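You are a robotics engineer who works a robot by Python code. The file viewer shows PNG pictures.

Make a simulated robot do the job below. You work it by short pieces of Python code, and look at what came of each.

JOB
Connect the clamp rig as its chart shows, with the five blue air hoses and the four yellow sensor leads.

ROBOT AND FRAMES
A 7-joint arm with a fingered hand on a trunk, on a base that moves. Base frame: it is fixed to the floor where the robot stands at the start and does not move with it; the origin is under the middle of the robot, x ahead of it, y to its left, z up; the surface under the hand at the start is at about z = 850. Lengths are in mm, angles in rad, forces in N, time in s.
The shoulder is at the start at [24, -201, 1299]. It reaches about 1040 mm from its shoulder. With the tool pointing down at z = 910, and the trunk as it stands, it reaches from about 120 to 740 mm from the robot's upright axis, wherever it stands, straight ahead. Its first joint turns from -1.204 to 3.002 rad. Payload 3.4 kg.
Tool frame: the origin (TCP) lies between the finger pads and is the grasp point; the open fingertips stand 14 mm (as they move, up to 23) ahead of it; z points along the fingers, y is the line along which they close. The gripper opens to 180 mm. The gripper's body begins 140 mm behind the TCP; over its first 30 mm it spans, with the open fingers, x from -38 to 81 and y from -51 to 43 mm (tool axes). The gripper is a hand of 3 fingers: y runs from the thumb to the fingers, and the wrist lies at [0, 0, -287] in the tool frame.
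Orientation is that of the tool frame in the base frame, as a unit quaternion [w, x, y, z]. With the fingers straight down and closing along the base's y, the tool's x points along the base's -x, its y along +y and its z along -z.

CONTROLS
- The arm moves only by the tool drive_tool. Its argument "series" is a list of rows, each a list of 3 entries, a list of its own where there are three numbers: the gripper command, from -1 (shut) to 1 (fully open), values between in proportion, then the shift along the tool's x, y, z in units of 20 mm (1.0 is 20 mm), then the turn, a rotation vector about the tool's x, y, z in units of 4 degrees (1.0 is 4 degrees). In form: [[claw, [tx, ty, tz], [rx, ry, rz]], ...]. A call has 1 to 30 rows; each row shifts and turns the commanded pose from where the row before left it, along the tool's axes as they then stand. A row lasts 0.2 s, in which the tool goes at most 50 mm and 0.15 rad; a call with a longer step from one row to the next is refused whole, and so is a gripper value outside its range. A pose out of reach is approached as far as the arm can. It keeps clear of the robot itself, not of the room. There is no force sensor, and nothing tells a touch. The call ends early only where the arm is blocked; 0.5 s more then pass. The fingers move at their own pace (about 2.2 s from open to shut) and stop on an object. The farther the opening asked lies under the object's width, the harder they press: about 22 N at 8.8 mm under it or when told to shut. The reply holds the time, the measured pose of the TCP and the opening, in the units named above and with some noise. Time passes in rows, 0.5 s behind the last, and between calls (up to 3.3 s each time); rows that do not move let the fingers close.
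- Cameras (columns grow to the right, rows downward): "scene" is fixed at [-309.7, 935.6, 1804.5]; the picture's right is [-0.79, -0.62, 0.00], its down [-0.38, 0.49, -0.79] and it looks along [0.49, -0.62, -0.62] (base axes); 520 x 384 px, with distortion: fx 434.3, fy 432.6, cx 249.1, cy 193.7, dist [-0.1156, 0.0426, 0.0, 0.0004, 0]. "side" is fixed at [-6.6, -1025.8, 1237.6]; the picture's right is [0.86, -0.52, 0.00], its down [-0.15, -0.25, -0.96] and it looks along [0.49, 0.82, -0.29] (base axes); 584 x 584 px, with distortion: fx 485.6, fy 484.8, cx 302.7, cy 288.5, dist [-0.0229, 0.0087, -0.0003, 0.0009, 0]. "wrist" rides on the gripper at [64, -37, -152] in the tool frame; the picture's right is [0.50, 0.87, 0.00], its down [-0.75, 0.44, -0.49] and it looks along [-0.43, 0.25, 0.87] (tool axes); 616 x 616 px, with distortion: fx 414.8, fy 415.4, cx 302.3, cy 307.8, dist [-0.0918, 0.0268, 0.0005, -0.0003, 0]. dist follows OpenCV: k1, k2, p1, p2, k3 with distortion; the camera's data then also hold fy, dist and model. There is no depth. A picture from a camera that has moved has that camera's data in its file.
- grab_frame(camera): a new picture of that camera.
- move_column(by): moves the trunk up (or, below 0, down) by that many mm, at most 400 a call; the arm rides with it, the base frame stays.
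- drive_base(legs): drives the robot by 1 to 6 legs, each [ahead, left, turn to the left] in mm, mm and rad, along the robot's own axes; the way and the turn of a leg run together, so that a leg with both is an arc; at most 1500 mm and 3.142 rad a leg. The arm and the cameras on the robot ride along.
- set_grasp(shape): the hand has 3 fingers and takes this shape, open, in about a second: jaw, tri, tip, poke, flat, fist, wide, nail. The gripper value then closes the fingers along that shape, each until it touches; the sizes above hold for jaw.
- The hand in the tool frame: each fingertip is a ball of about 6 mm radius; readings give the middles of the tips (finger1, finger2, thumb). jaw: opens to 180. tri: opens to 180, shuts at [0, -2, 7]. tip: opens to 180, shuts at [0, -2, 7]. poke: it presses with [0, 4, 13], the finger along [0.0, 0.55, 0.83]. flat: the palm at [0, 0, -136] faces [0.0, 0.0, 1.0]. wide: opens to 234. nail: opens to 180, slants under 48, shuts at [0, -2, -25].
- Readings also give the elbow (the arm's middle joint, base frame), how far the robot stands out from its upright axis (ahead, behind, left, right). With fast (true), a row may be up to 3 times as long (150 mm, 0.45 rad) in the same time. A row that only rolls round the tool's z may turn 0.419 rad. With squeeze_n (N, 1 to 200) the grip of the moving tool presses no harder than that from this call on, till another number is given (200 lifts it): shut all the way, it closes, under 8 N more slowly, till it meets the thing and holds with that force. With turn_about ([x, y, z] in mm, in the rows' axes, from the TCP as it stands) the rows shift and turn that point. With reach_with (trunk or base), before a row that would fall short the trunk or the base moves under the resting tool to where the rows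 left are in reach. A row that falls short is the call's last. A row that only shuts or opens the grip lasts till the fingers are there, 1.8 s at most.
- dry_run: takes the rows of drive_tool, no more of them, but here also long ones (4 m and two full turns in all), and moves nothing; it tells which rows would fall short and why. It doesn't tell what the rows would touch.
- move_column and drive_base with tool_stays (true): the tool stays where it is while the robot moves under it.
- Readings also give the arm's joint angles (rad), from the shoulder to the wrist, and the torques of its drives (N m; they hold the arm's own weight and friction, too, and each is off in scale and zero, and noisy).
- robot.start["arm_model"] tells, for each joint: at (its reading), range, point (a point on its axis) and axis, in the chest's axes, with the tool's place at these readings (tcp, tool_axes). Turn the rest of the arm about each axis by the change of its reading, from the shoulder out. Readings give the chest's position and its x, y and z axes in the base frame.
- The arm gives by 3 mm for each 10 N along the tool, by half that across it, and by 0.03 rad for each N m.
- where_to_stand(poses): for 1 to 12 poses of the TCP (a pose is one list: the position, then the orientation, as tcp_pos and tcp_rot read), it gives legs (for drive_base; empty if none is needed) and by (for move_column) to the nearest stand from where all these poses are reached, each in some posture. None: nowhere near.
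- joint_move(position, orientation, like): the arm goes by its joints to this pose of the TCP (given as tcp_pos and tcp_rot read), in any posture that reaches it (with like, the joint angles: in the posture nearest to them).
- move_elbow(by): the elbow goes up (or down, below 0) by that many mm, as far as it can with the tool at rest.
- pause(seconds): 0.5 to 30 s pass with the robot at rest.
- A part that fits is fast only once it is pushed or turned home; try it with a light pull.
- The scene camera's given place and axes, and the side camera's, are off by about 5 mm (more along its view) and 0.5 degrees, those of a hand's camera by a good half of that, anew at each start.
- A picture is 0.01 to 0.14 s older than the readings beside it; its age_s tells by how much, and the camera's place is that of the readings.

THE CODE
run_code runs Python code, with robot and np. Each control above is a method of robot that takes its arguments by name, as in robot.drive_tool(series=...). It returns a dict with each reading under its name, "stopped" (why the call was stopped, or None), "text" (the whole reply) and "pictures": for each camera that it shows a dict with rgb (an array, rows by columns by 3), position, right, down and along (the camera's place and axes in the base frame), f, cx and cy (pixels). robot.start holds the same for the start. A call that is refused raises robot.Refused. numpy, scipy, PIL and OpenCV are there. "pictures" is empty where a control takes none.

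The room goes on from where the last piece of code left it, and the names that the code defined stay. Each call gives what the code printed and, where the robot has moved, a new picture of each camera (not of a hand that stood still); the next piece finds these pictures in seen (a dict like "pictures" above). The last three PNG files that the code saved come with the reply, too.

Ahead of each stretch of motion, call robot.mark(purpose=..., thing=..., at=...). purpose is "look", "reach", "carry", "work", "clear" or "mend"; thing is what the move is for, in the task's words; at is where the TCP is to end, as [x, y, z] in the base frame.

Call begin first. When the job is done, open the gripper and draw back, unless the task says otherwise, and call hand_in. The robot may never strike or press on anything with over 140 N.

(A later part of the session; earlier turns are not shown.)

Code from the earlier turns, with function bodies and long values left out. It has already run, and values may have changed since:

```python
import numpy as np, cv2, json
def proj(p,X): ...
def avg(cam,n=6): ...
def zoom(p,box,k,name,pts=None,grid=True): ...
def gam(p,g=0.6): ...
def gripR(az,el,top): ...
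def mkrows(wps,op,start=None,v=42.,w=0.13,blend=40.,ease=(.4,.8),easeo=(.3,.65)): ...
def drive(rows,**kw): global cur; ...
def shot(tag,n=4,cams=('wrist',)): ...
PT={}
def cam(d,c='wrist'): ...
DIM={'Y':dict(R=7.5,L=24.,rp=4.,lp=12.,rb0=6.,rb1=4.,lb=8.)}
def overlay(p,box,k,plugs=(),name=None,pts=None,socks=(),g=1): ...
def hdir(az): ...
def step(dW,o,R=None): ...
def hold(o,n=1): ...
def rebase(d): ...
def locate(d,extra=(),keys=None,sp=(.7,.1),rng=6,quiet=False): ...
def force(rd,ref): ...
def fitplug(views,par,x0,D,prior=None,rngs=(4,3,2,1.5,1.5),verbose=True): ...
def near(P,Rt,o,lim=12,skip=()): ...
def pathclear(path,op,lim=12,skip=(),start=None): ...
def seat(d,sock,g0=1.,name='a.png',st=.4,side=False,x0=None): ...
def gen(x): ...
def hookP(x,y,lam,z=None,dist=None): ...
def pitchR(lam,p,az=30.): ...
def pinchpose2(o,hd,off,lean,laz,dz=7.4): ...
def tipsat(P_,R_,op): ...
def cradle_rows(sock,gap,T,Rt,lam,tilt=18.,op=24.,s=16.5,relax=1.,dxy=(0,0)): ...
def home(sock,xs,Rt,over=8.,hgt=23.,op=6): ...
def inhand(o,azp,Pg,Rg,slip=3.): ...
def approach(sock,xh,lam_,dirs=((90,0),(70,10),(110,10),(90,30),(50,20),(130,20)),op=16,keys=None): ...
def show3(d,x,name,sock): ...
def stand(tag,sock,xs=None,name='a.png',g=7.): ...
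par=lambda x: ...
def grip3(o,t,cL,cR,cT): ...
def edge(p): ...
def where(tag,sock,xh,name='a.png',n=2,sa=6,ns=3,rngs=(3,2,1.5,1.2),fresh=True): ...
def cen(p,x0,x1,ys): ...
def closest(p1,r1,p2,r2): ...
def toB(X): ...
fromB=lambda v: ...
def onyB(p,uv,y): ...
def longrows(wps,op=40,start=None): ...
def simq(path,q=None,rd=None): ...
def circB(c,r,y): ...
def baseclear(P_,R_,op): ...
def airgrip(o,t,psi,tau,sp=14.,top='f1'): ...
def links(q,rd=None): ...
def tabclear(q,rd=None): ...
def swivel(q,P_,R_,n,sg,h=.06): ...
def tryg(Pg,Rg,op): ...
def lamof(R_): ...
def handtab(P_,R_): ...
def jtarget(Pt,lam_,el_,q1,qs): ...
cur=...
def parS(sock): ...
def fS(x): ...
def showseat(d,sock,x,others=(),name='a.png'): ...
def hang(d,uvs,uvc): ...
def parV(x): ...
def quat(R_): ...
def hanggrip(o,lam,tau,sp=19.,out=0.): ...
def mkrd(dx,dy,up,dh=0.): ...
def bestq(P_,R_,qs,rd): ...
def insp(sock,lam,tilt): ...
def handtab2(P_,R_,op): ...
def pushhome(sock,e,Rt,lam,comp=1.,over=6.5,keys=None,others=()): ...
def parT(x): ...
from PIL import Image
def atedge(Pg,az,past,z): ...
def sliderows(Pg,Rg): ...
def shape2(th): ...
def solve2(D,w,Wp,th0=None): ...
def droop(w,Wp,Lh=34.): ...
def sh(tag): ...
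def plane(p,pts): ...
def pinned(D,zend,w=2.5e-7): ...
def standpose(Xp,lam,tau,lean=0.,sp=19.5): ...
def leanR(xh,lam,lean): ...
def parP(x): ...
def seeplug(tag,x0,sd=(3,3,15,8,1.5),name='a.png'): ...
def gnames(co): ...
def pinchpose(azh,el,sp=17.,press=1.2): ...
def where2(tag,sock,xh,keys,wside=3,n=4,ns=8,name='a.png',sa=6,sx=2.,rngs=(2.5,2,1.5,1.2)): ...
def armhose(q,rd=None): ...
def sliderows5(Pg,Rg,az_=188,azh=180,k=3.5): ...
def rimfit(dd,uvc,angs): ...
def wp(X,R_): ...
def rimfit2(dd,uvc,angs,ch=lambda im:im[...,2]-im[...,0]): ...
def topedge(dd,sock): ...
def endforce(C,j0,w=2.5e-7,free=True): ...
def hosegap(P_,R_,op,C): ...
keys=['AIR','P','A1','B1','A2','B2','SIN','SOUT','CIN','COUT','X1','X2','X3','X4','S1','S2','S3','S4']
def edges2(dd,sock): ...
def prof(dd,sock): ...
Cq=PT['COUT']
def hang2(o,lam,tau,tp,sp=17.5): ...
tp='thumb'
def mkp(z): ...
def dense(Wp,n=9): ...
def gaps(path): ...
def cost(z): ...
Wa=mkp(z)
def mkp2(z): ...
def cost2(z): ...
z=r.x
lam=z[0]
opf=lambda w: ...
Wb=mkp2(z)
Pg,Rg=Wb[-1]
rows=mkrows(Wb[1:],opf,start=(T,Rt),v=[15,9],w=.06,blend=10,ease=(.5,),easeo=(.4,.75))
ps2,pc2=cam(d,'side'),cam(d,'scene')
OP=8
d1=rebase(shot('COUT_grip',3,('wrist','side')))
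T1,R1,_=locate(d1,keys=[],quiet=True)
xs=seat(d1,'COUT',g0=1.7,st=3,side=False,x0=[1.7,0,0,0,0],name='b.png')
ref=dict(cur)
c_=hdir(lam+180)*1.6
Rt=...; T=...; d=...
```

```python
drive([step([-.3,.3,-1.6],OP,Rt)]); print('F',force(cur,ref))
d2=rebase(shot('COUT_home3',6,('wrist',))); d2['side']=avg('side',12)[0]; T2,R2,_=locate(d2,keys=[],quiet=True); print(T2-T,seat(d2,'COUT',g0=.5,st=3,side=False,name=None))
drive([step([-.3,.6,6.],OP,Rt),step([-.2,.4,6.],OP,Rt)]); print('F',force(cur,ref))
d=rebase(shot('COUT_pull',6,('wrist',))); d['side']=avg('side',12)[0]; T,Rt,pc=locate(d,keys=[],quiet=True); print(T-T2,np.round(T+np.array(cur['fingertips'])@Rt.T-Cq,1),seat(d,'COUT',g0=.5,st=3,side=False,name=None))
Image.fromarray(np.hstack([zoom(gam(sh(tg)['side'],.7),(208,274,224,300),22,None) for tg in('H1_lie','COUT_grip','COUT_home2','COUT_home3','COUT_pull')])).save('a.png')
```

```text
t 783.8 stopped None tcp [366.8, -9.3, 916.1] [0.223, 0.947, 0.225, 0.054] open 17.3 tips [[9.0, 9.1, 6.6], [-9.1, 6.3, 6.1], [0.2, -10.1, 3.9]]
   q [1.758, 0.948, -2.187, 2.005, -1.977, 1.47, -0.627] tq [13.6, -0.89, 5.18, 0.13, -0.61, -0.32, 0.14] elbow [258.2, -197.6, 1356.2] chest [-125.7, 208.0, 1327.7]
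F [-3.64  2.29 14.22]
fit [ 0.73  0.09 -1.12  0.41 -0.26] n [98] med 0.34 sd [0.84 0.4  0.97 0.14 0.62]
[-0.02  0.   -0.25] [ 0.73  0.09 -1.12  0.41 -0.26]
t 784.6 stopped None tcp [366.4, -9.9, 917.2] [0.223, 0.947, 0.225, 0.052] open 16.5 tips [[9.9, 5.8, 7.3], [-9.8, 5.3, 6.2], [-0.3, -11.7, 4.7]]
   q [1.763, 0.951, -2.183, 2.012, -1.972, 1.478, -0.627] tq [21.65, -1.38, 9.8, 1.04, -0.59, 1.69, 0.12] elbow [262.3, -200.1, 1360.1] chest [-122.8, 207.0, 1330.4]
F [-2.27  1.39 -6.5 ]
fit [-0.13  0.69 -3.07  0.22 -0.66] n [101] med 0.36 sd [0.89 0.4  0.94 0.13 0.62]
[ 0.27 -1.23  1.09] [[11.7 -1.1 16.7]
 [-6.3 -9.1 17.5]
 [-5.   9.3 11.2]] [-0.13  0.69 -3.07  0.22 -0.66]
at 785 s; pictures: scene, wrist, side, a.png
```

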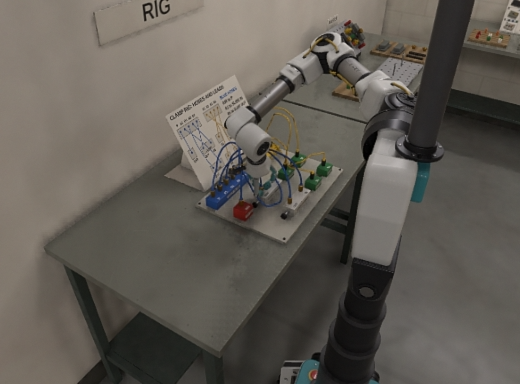

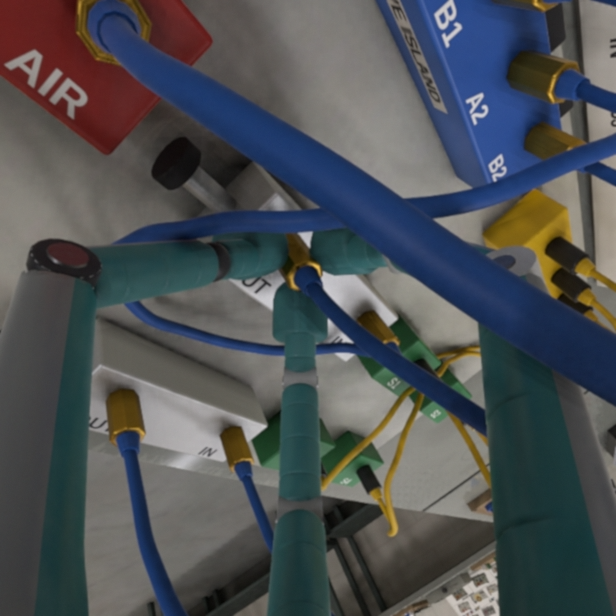

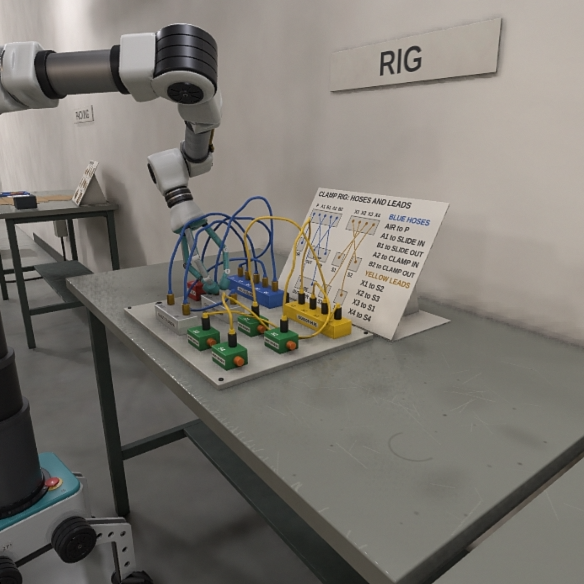

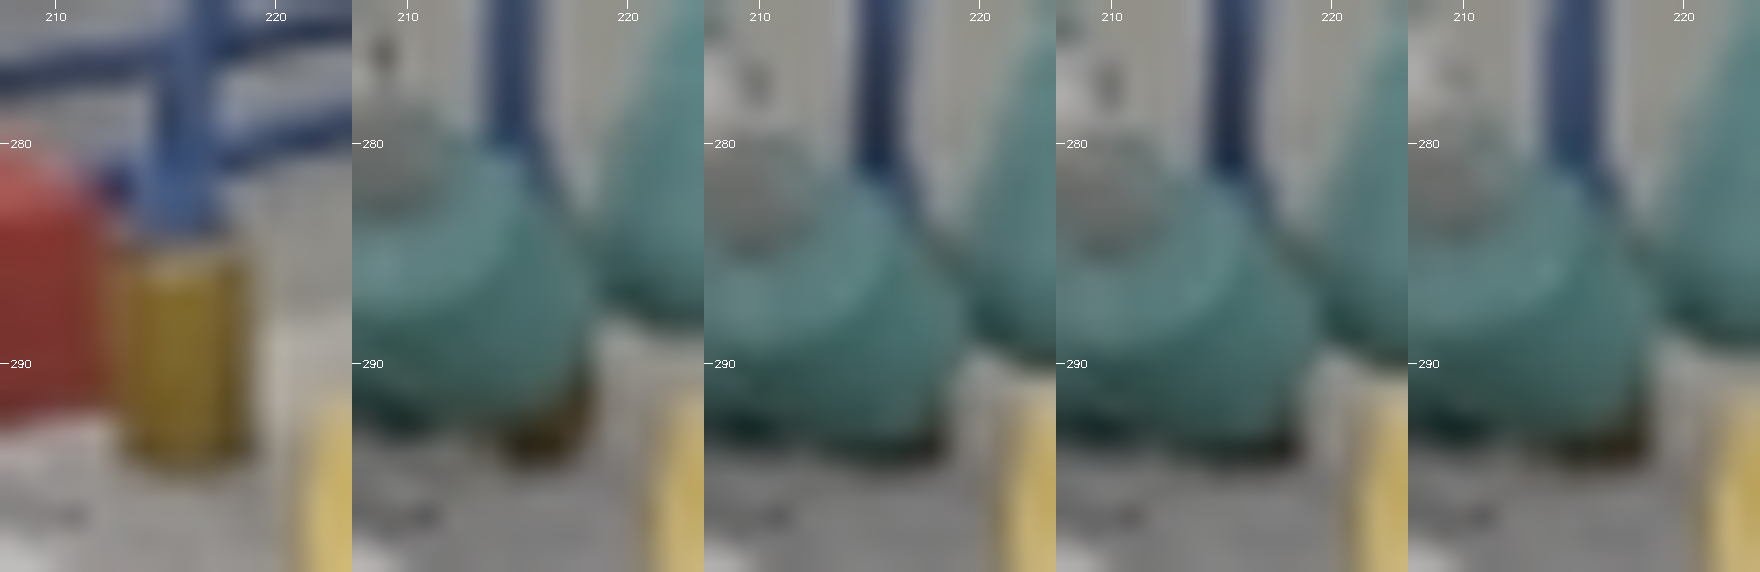

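```python
T0_=T+[.3,.3,1.2]
Wo=[(Wb[1][0],Wb[1][1]),(Wb[0][0]+[1.5,-.7,1],Wb[0][1])]
rows=mkrows(Wo,29,start=(T0_,Rt),v=[11,17],w=.07,blend=10,ease=(.6,),easeo=(.6,)); print(len(rows),pathclear(mkrows.path,29,20,start=(T0_,Rt)))
pre=[step([0,0,-1.5],OP,Rt),step([0,0,1.],27,Rt)]+hold(27,1)
robot.mark(purpose='clear',thing='blue air hose plug at CLAMP OUT',at=np.round(Wo[-1][0]).tolist())
drive(pre+rows)
d=rebase(shot('COUT_out',6,('wrist',))); d['side']=avg('side',16)[0]; d['scene']=avg('scene',8)[0]; T,Rt,pc=locate(d,keys=[],quiet=True)
print('edges now',edges2(d,'COUT'),'seated before',edges2(sh('H1_lie'),'COUT'),'proud',edges2(sh('final'),'COUT'))
print(seat(d,'COUT',g0=.5,st=3,side=True))
Image.fromarray(np.hstack([zoom(gam(sh(tg)['side'],.7),(208,274,224,300),22,None) for tg in('H1_lie','final','COUT_out')])).save('b.png')
```

```text
8 {'cl': (2.2, 'thd', 0), 'clrod': (8.8, 'thd', 0), 'plugCOUT': (2.6, 'f1d', 1), '~H1': (7.1, 'f1d', 2), '~H2': (-6.5, 'thm', 0), '~H4': (6.4, 'f2p', 4), '~H5': (7.1, 'f1p', 3), 'air': (19.7, 'thm', 0)}
t 788.1 stopped None tcp [320.4, 31.5, 970.6] [0.261, 0.961, 0.088, 0.027] open 28.5 tips [[18.2, 11.0, 7.1], [-17.3, 10.9, 6.6], [-0.7, -20.8, 7.0]]
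   q [1.805, 0.796, -2.115, 2.037, -1.749, 1.677, -0.253] tq [18.71, -1.17, 7.87, 1.43, 0.56, 0.3, 0.12] elbow [290.7, -146.8, 1370.6] chest [-123.0, 207.9, 1322.5]
edges now (-0.1, -0.08, 69) seated before (-0.35, -0.08, 70) proud (0.65, 0.47, 68)
fit [-0.49 -0.6  -1.1  -0.04  0.55] n [87, 25] med 0.10 sd [0.57 0.68 0.98 0.22 0.48]
[-0.49 -0.6  -1.1  -0.04  0.55]
at 788 s; pictures: scene, wrist, side, a.png, b.png
```

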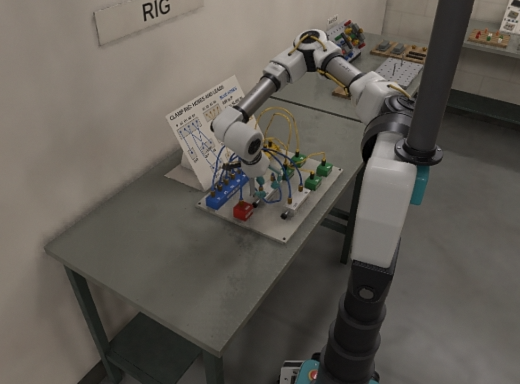

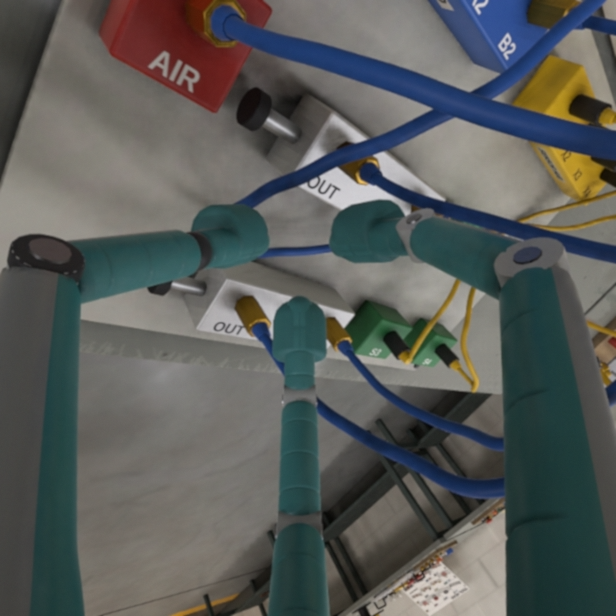

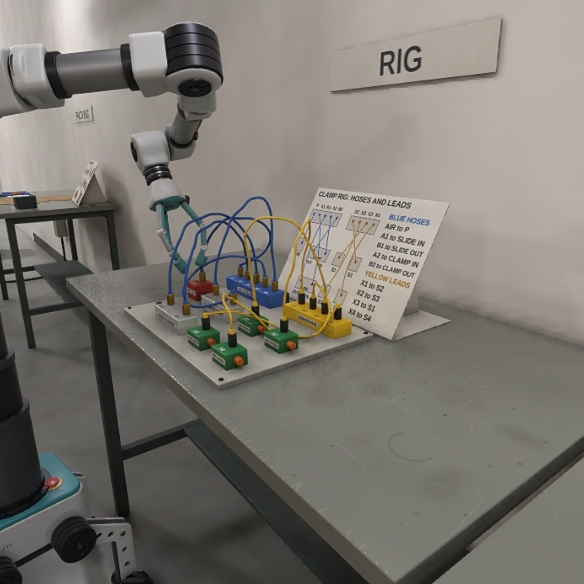

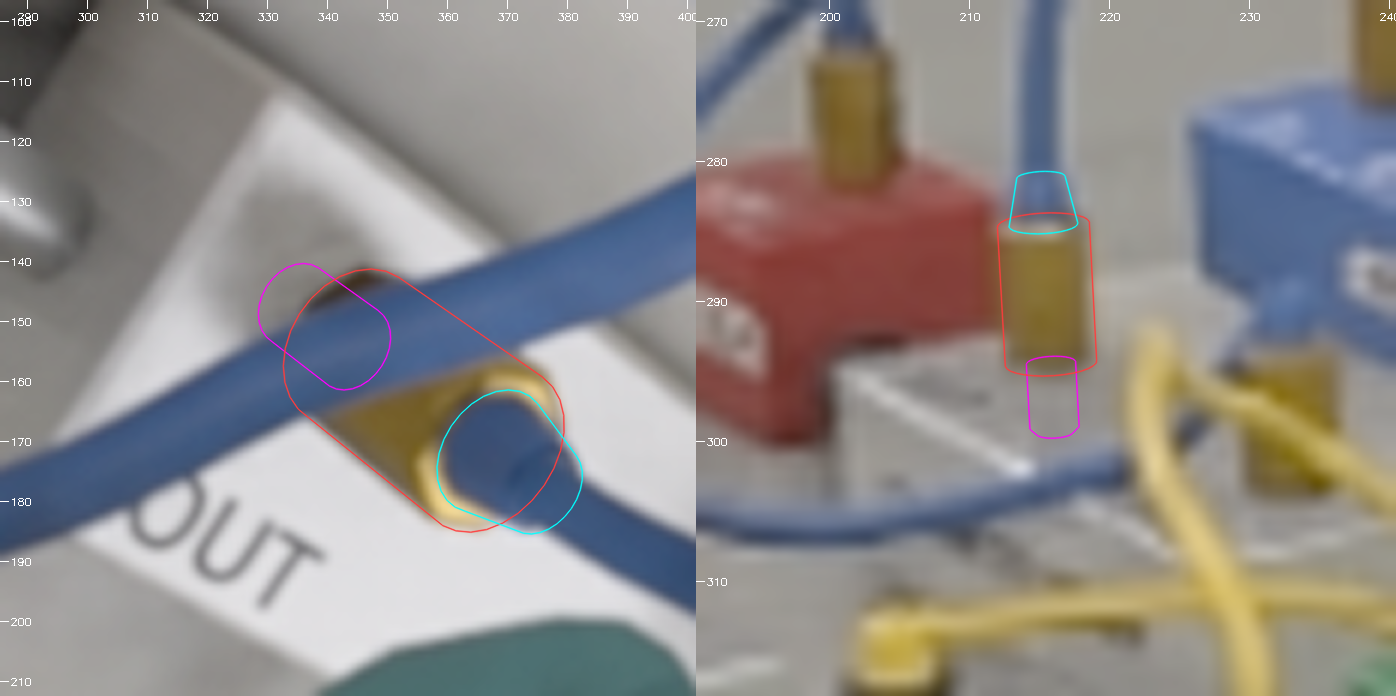

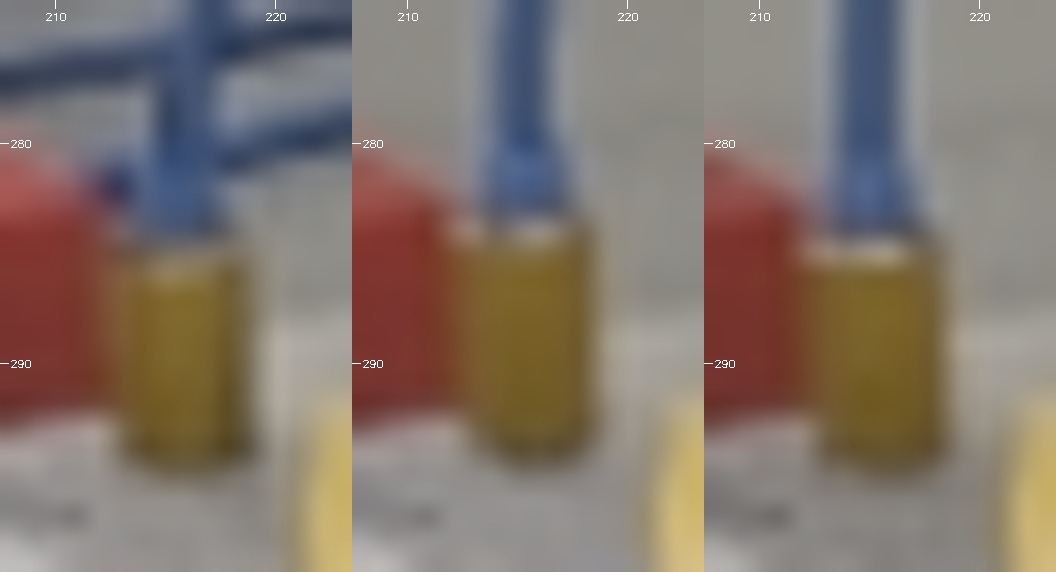

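```python
W=[Wa[0],((255,200,1050),Wa[0][1]),((275,300,1075),gripR(100,110,tp))]
opf=lambda w:float(np.interp(w,[0,.4,.95],[29,29,180]))
rows=mkrows(W,opf,start=(T,Rt),v=[24,32,30],w=.1,blend=[30,40],ease=(.5,),easeo=(.35,.7)); cl=pathclear(mkrows.path,opf,25,start=(T,Rt)); print(len(rows),cl,near(*mkrows.path[-1],180,200))
dr=robot.dry_run(series=rows)['text']; print(dr[:120])
if 'every row is in reach' in dr and all(v[0]>3 for v in cl.values()):
    robot.mark(purpose='clear',thing='hand away from the rig',at=list(W[-1][0]))
    drive(rows+hold(180,1))
    d=rebase(shot('final2',4,('wrist',))); d['side']=avg('side',16)[0]; d['scene']=avg('scene',16)[0]; ps,pc_=cam(d,'side'),cam(d,'scene'); tiles=[]
    for k in keys:
        yel=k in('X1','X2','X3','X4','S1','S2','S3','S4'); D=DIM['Y' if yel else 'B']
        xs=fitplug([ps,pc_],parS(k),[0,0,0,0,0],D,prior=lambda y:np.r_[y[1:3]/1.,y[3:5]/.4],rngs=(1.8,1.5,1.2),verbose=False); f_=prof if yel else edges2
        print(k,'gap %.1f'%xs[0],[float(v) for v in f_(d,k)[:2]],'was',[float(v) for v in f_(sh('final'),k)[:2]])
        c=proj(ps,PT[k]+[0,0,12])[0].round().astype(int); im=overlay(ps,(c[0]-8,c[1]-12,c[0]+9,c[1]+12),18,[(*parS(k)([0]*5),D)],g=.75).copy(); cv2.putText(im,k,(10,420),0,1,(255,255,255),2); tiles.append(im)
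    Image.fromarray(np.vstack([np.hstack(tiles[i:i+6]) for i in(0,6,12)])).save('a.png'); zoom(gam(ps,.8),(150,185,375,385),7,'b.png')
```

```text
13 {'~H2': (19.6, 'thd', 0), '~H5': (20.3, 'f1m', 0)} {'table': (178.9, 'thd')}
every row is in reach
fingertips at the last pose, as now bent (base frame): [[295.0, 290.0, 1072.0], [259.0, 283.0, 107
t 791.5 stopped None tcp [274.1, 299.7, 1075.3] [0.171, 0.981, 0.088, 0.015] open 153.4 tips [[71.1, 41.0, 7.7], [-71.2, 40.6, 7.9], [0.0, -83.0, 6.8]]
   q [1.84, 0.276, -1.803, 1.717, -1.374, 1.726, -0.082] tq [22.01, 1.64, 9.18, -0.36, 0.63, 0.16, 0.12] elbow [317.3, 49.5, 1410.2] chest [-123.9, 211.2, 1319.7]
AIR gap 0.1 [-0.3, -4.99] was [-0.35, -4.99]
P gap 0.7 [-0.6, -0.2] was [-0.6, -0.2]
A1 gap 0.5 [-0.75, -0.11] was [-0.7, -0.11]
B1 gap 0.1 [-0.4, -0.2] was [-0.35, -0.15]
A2 gap -0.2 [-0.4, -0.43] was [-0.45, -0.33]
B2 gap 0.2 [-0.8, -0.51] was [-0.85, -0.51]
SIN gap 0.2 [-0.7, -0.38] was [-0.7, -0.33]
SOUT gap 0.3 [-0.35, -0.15] was [-0.35, -0.15]
CIN gap -0.1 [-0.8, 0.34] was [-0.7, 0.34]
COUT gap 0.3 [-0.15, -0.13] was [0.65, 0.47]
X1 gap 0.3 [-1.3, -2.8] was [-1.3, -2.8]
X2 gap -0.3 [-2.2, -3.5] was [-2.2, -3.5]
X3 gap 0.2 [-1.2, -2.9] was [-1.2, -2.9]
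X4 gap -0.1 [-1.3, -2.8] was [-1.3, -2.9]
S1 gap 0.3 [-1.3, 8.1] was [-1.3, 8.1]
S2 gap 0.1 [-2.0, -3.2] was [-2.0, -3.2]
S3 gap 0.5 [-1.2, -2.9] was [-1.2, -2.9]
S4 gap 0.3 [-1.5, -3.4] was [-1.5, -3.5]
at 792 s; pictures: scene, wrist, side, a.png, b.png
```

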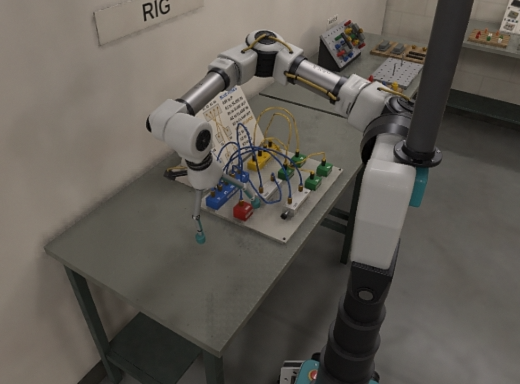

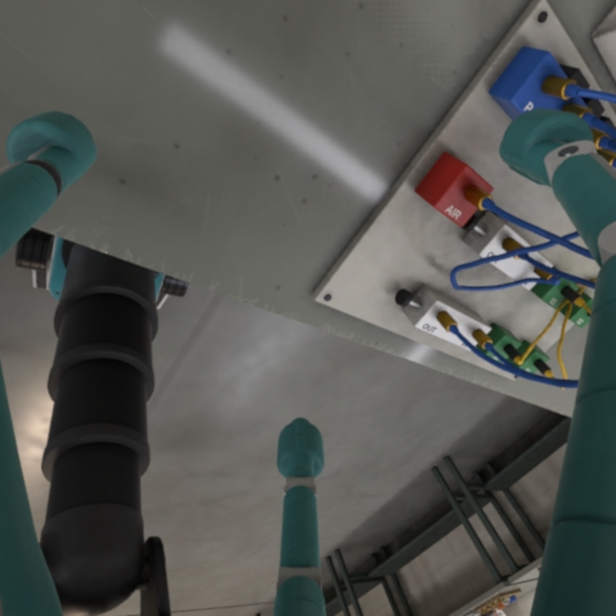

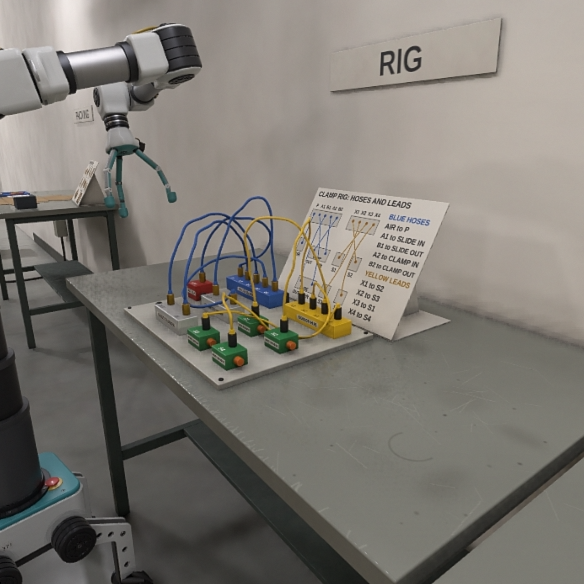

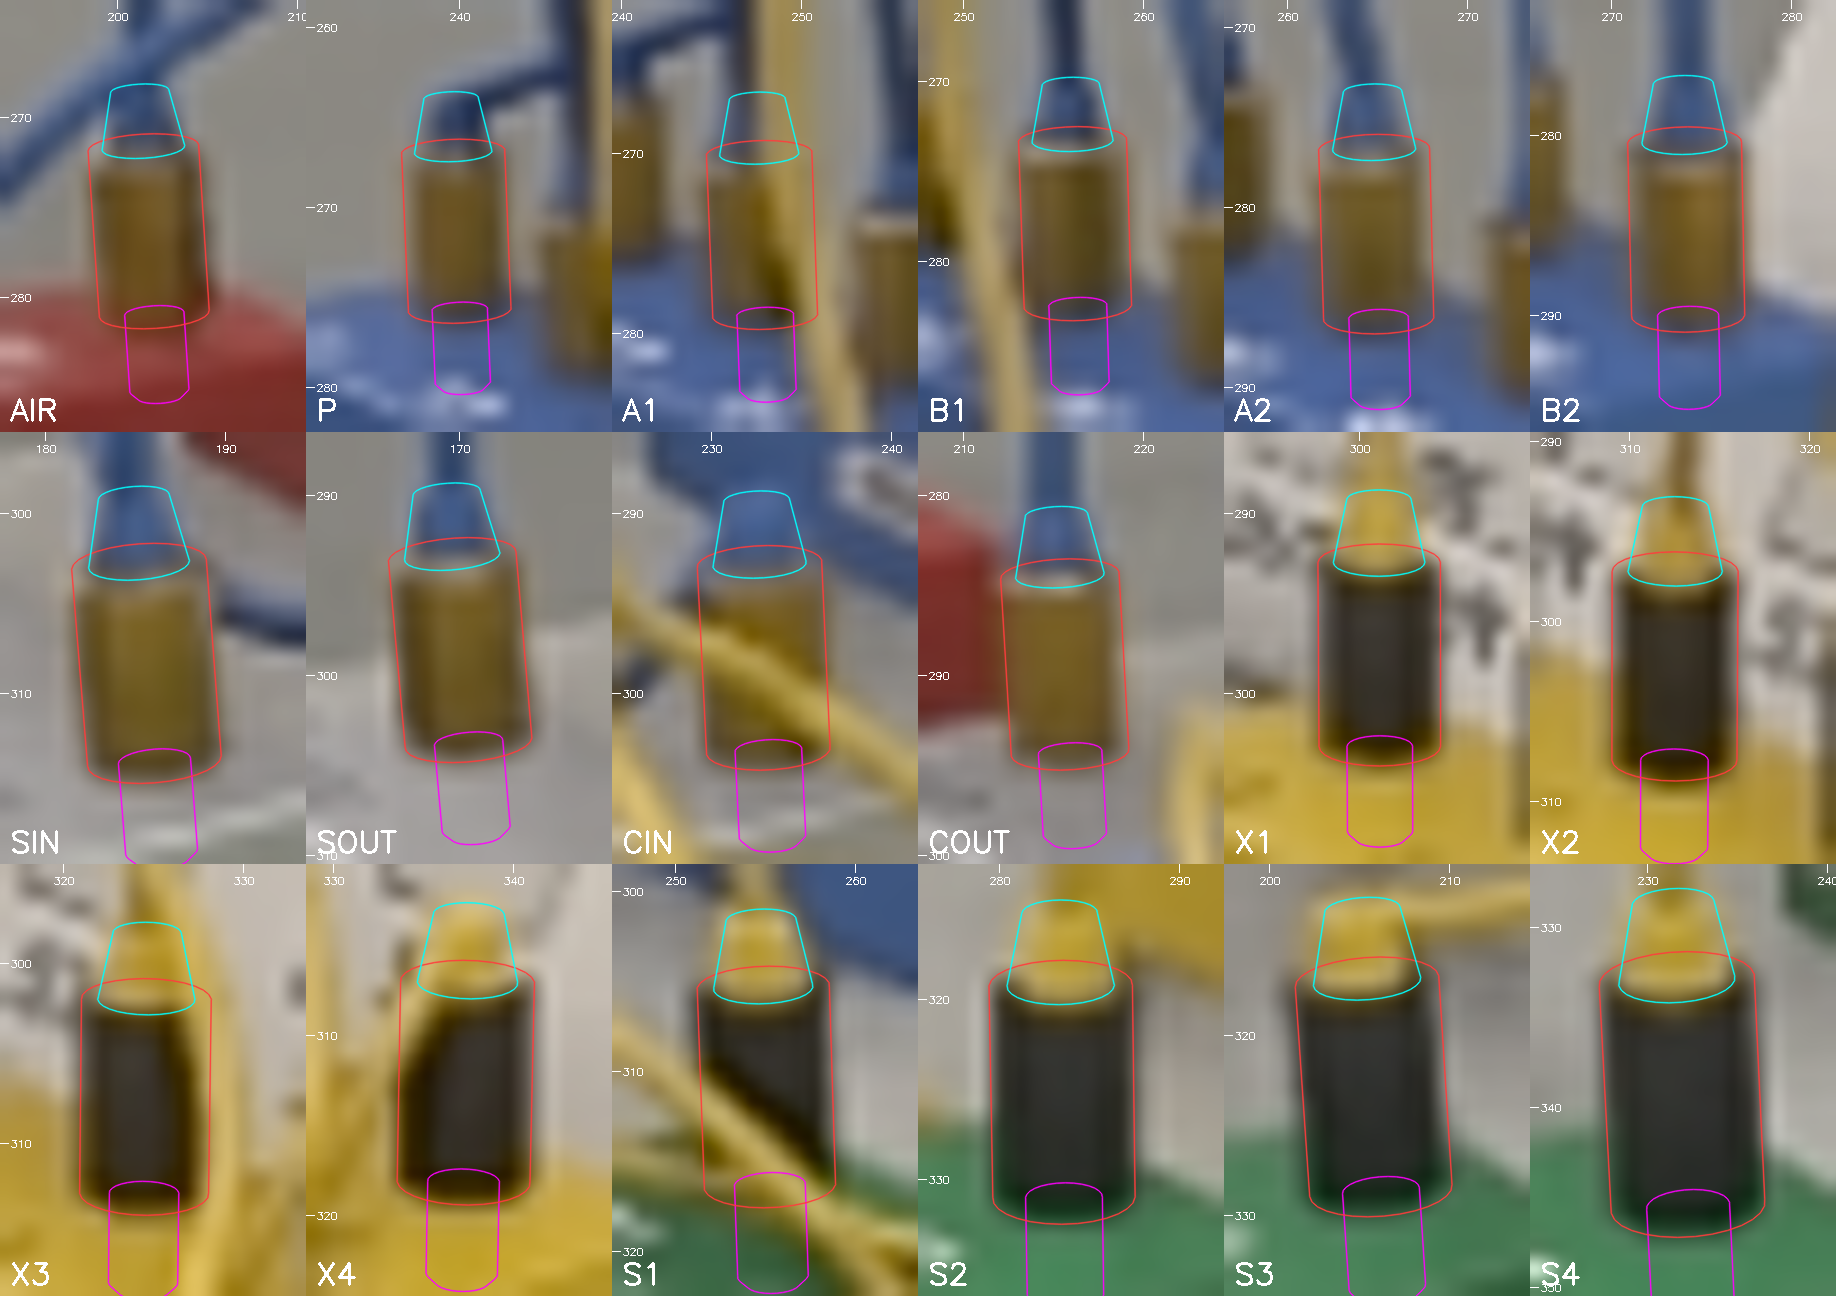

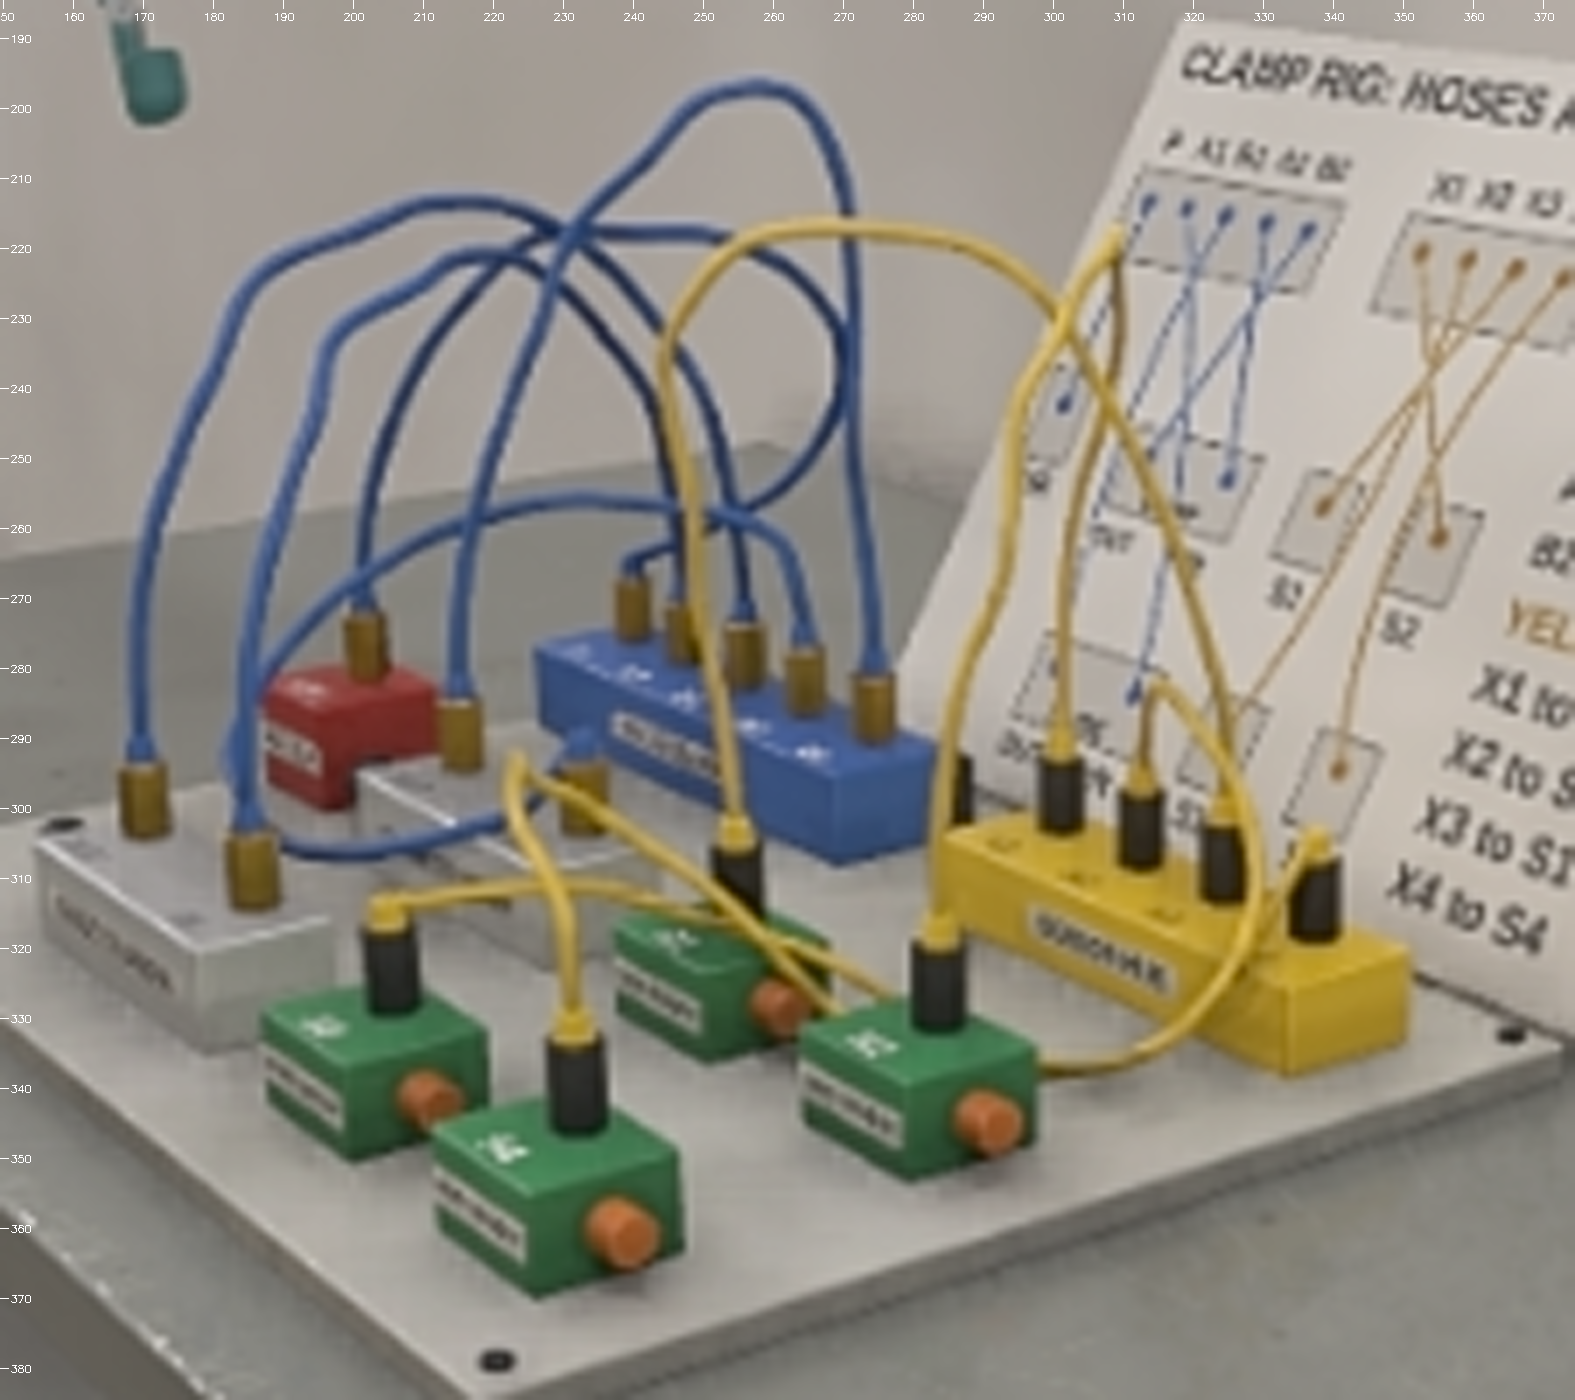

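```python
from PIL import Image
import numpy as np
for cam in ['scene','side','wrist']:
    r = robot.grab_frame(camera=cam)
    im = r['pictures'][cam]['rgb']
    I = Image.fromarray(np.asarray(im).astype('uint8'))
    I = I.resize((I.width*2, I.height*2), Image.LANCZOS)
    I.save(f'/tmp/last_{cam}.png')
print(r['text'][:800])
```

```text
taken
at 792 s; pictures: last_scene.png, last_side.png, last_wrist.png
```

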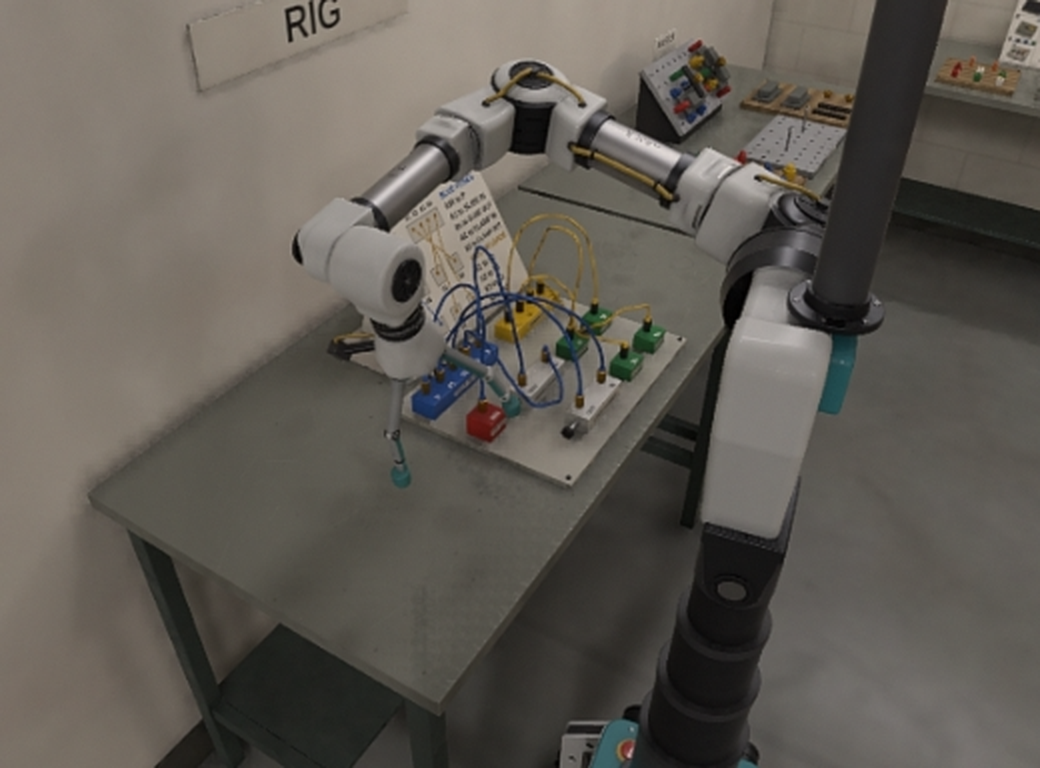

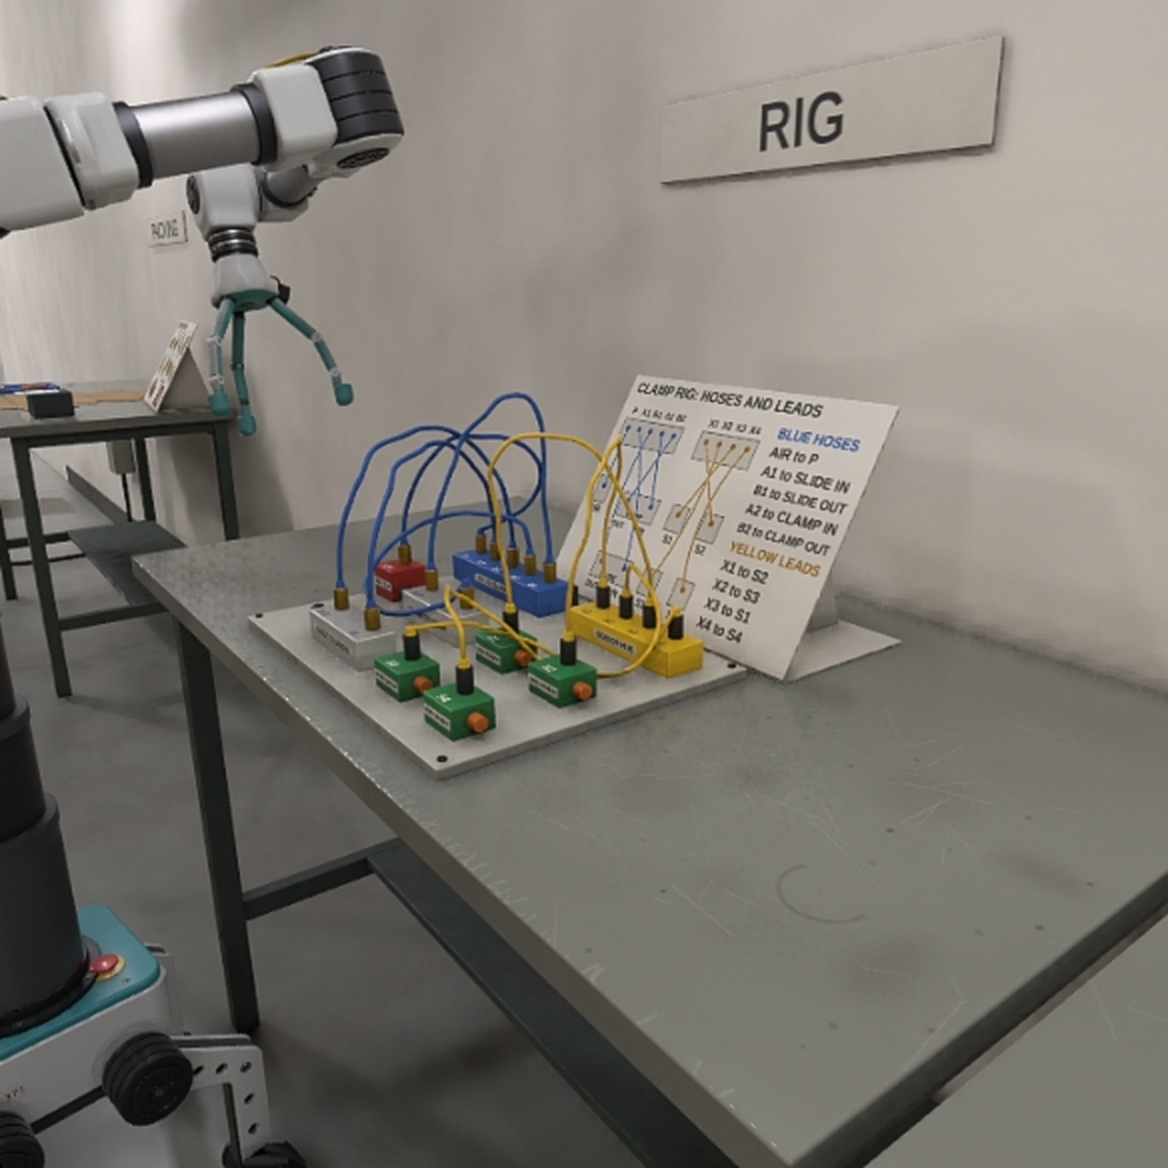

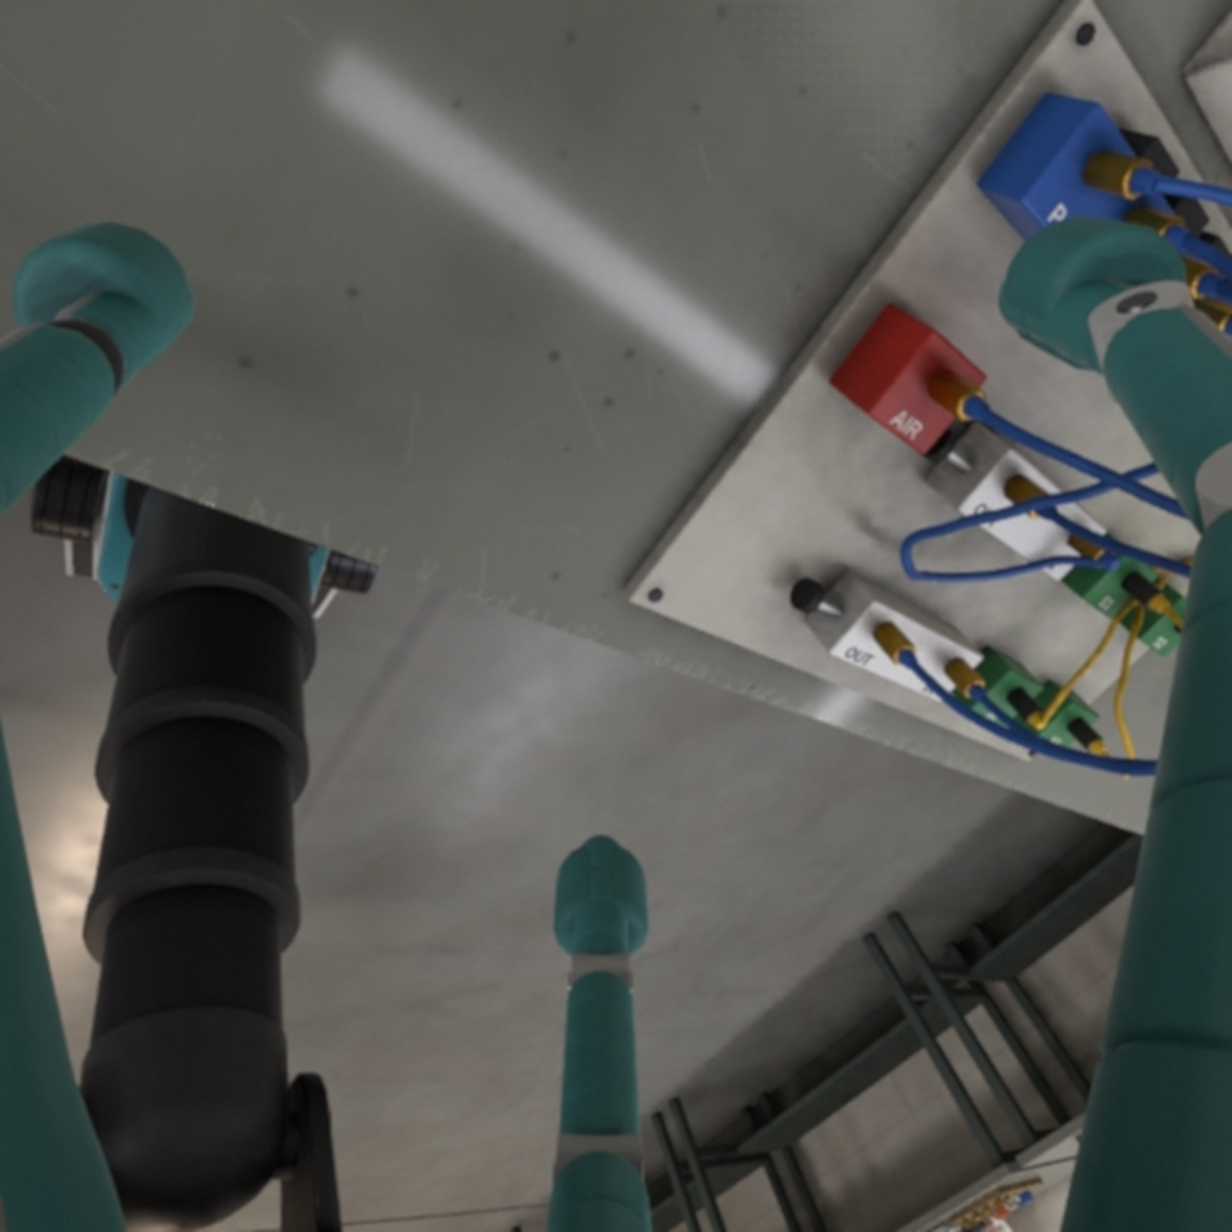

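Request:
hand_in()

```text
Handed in.
```

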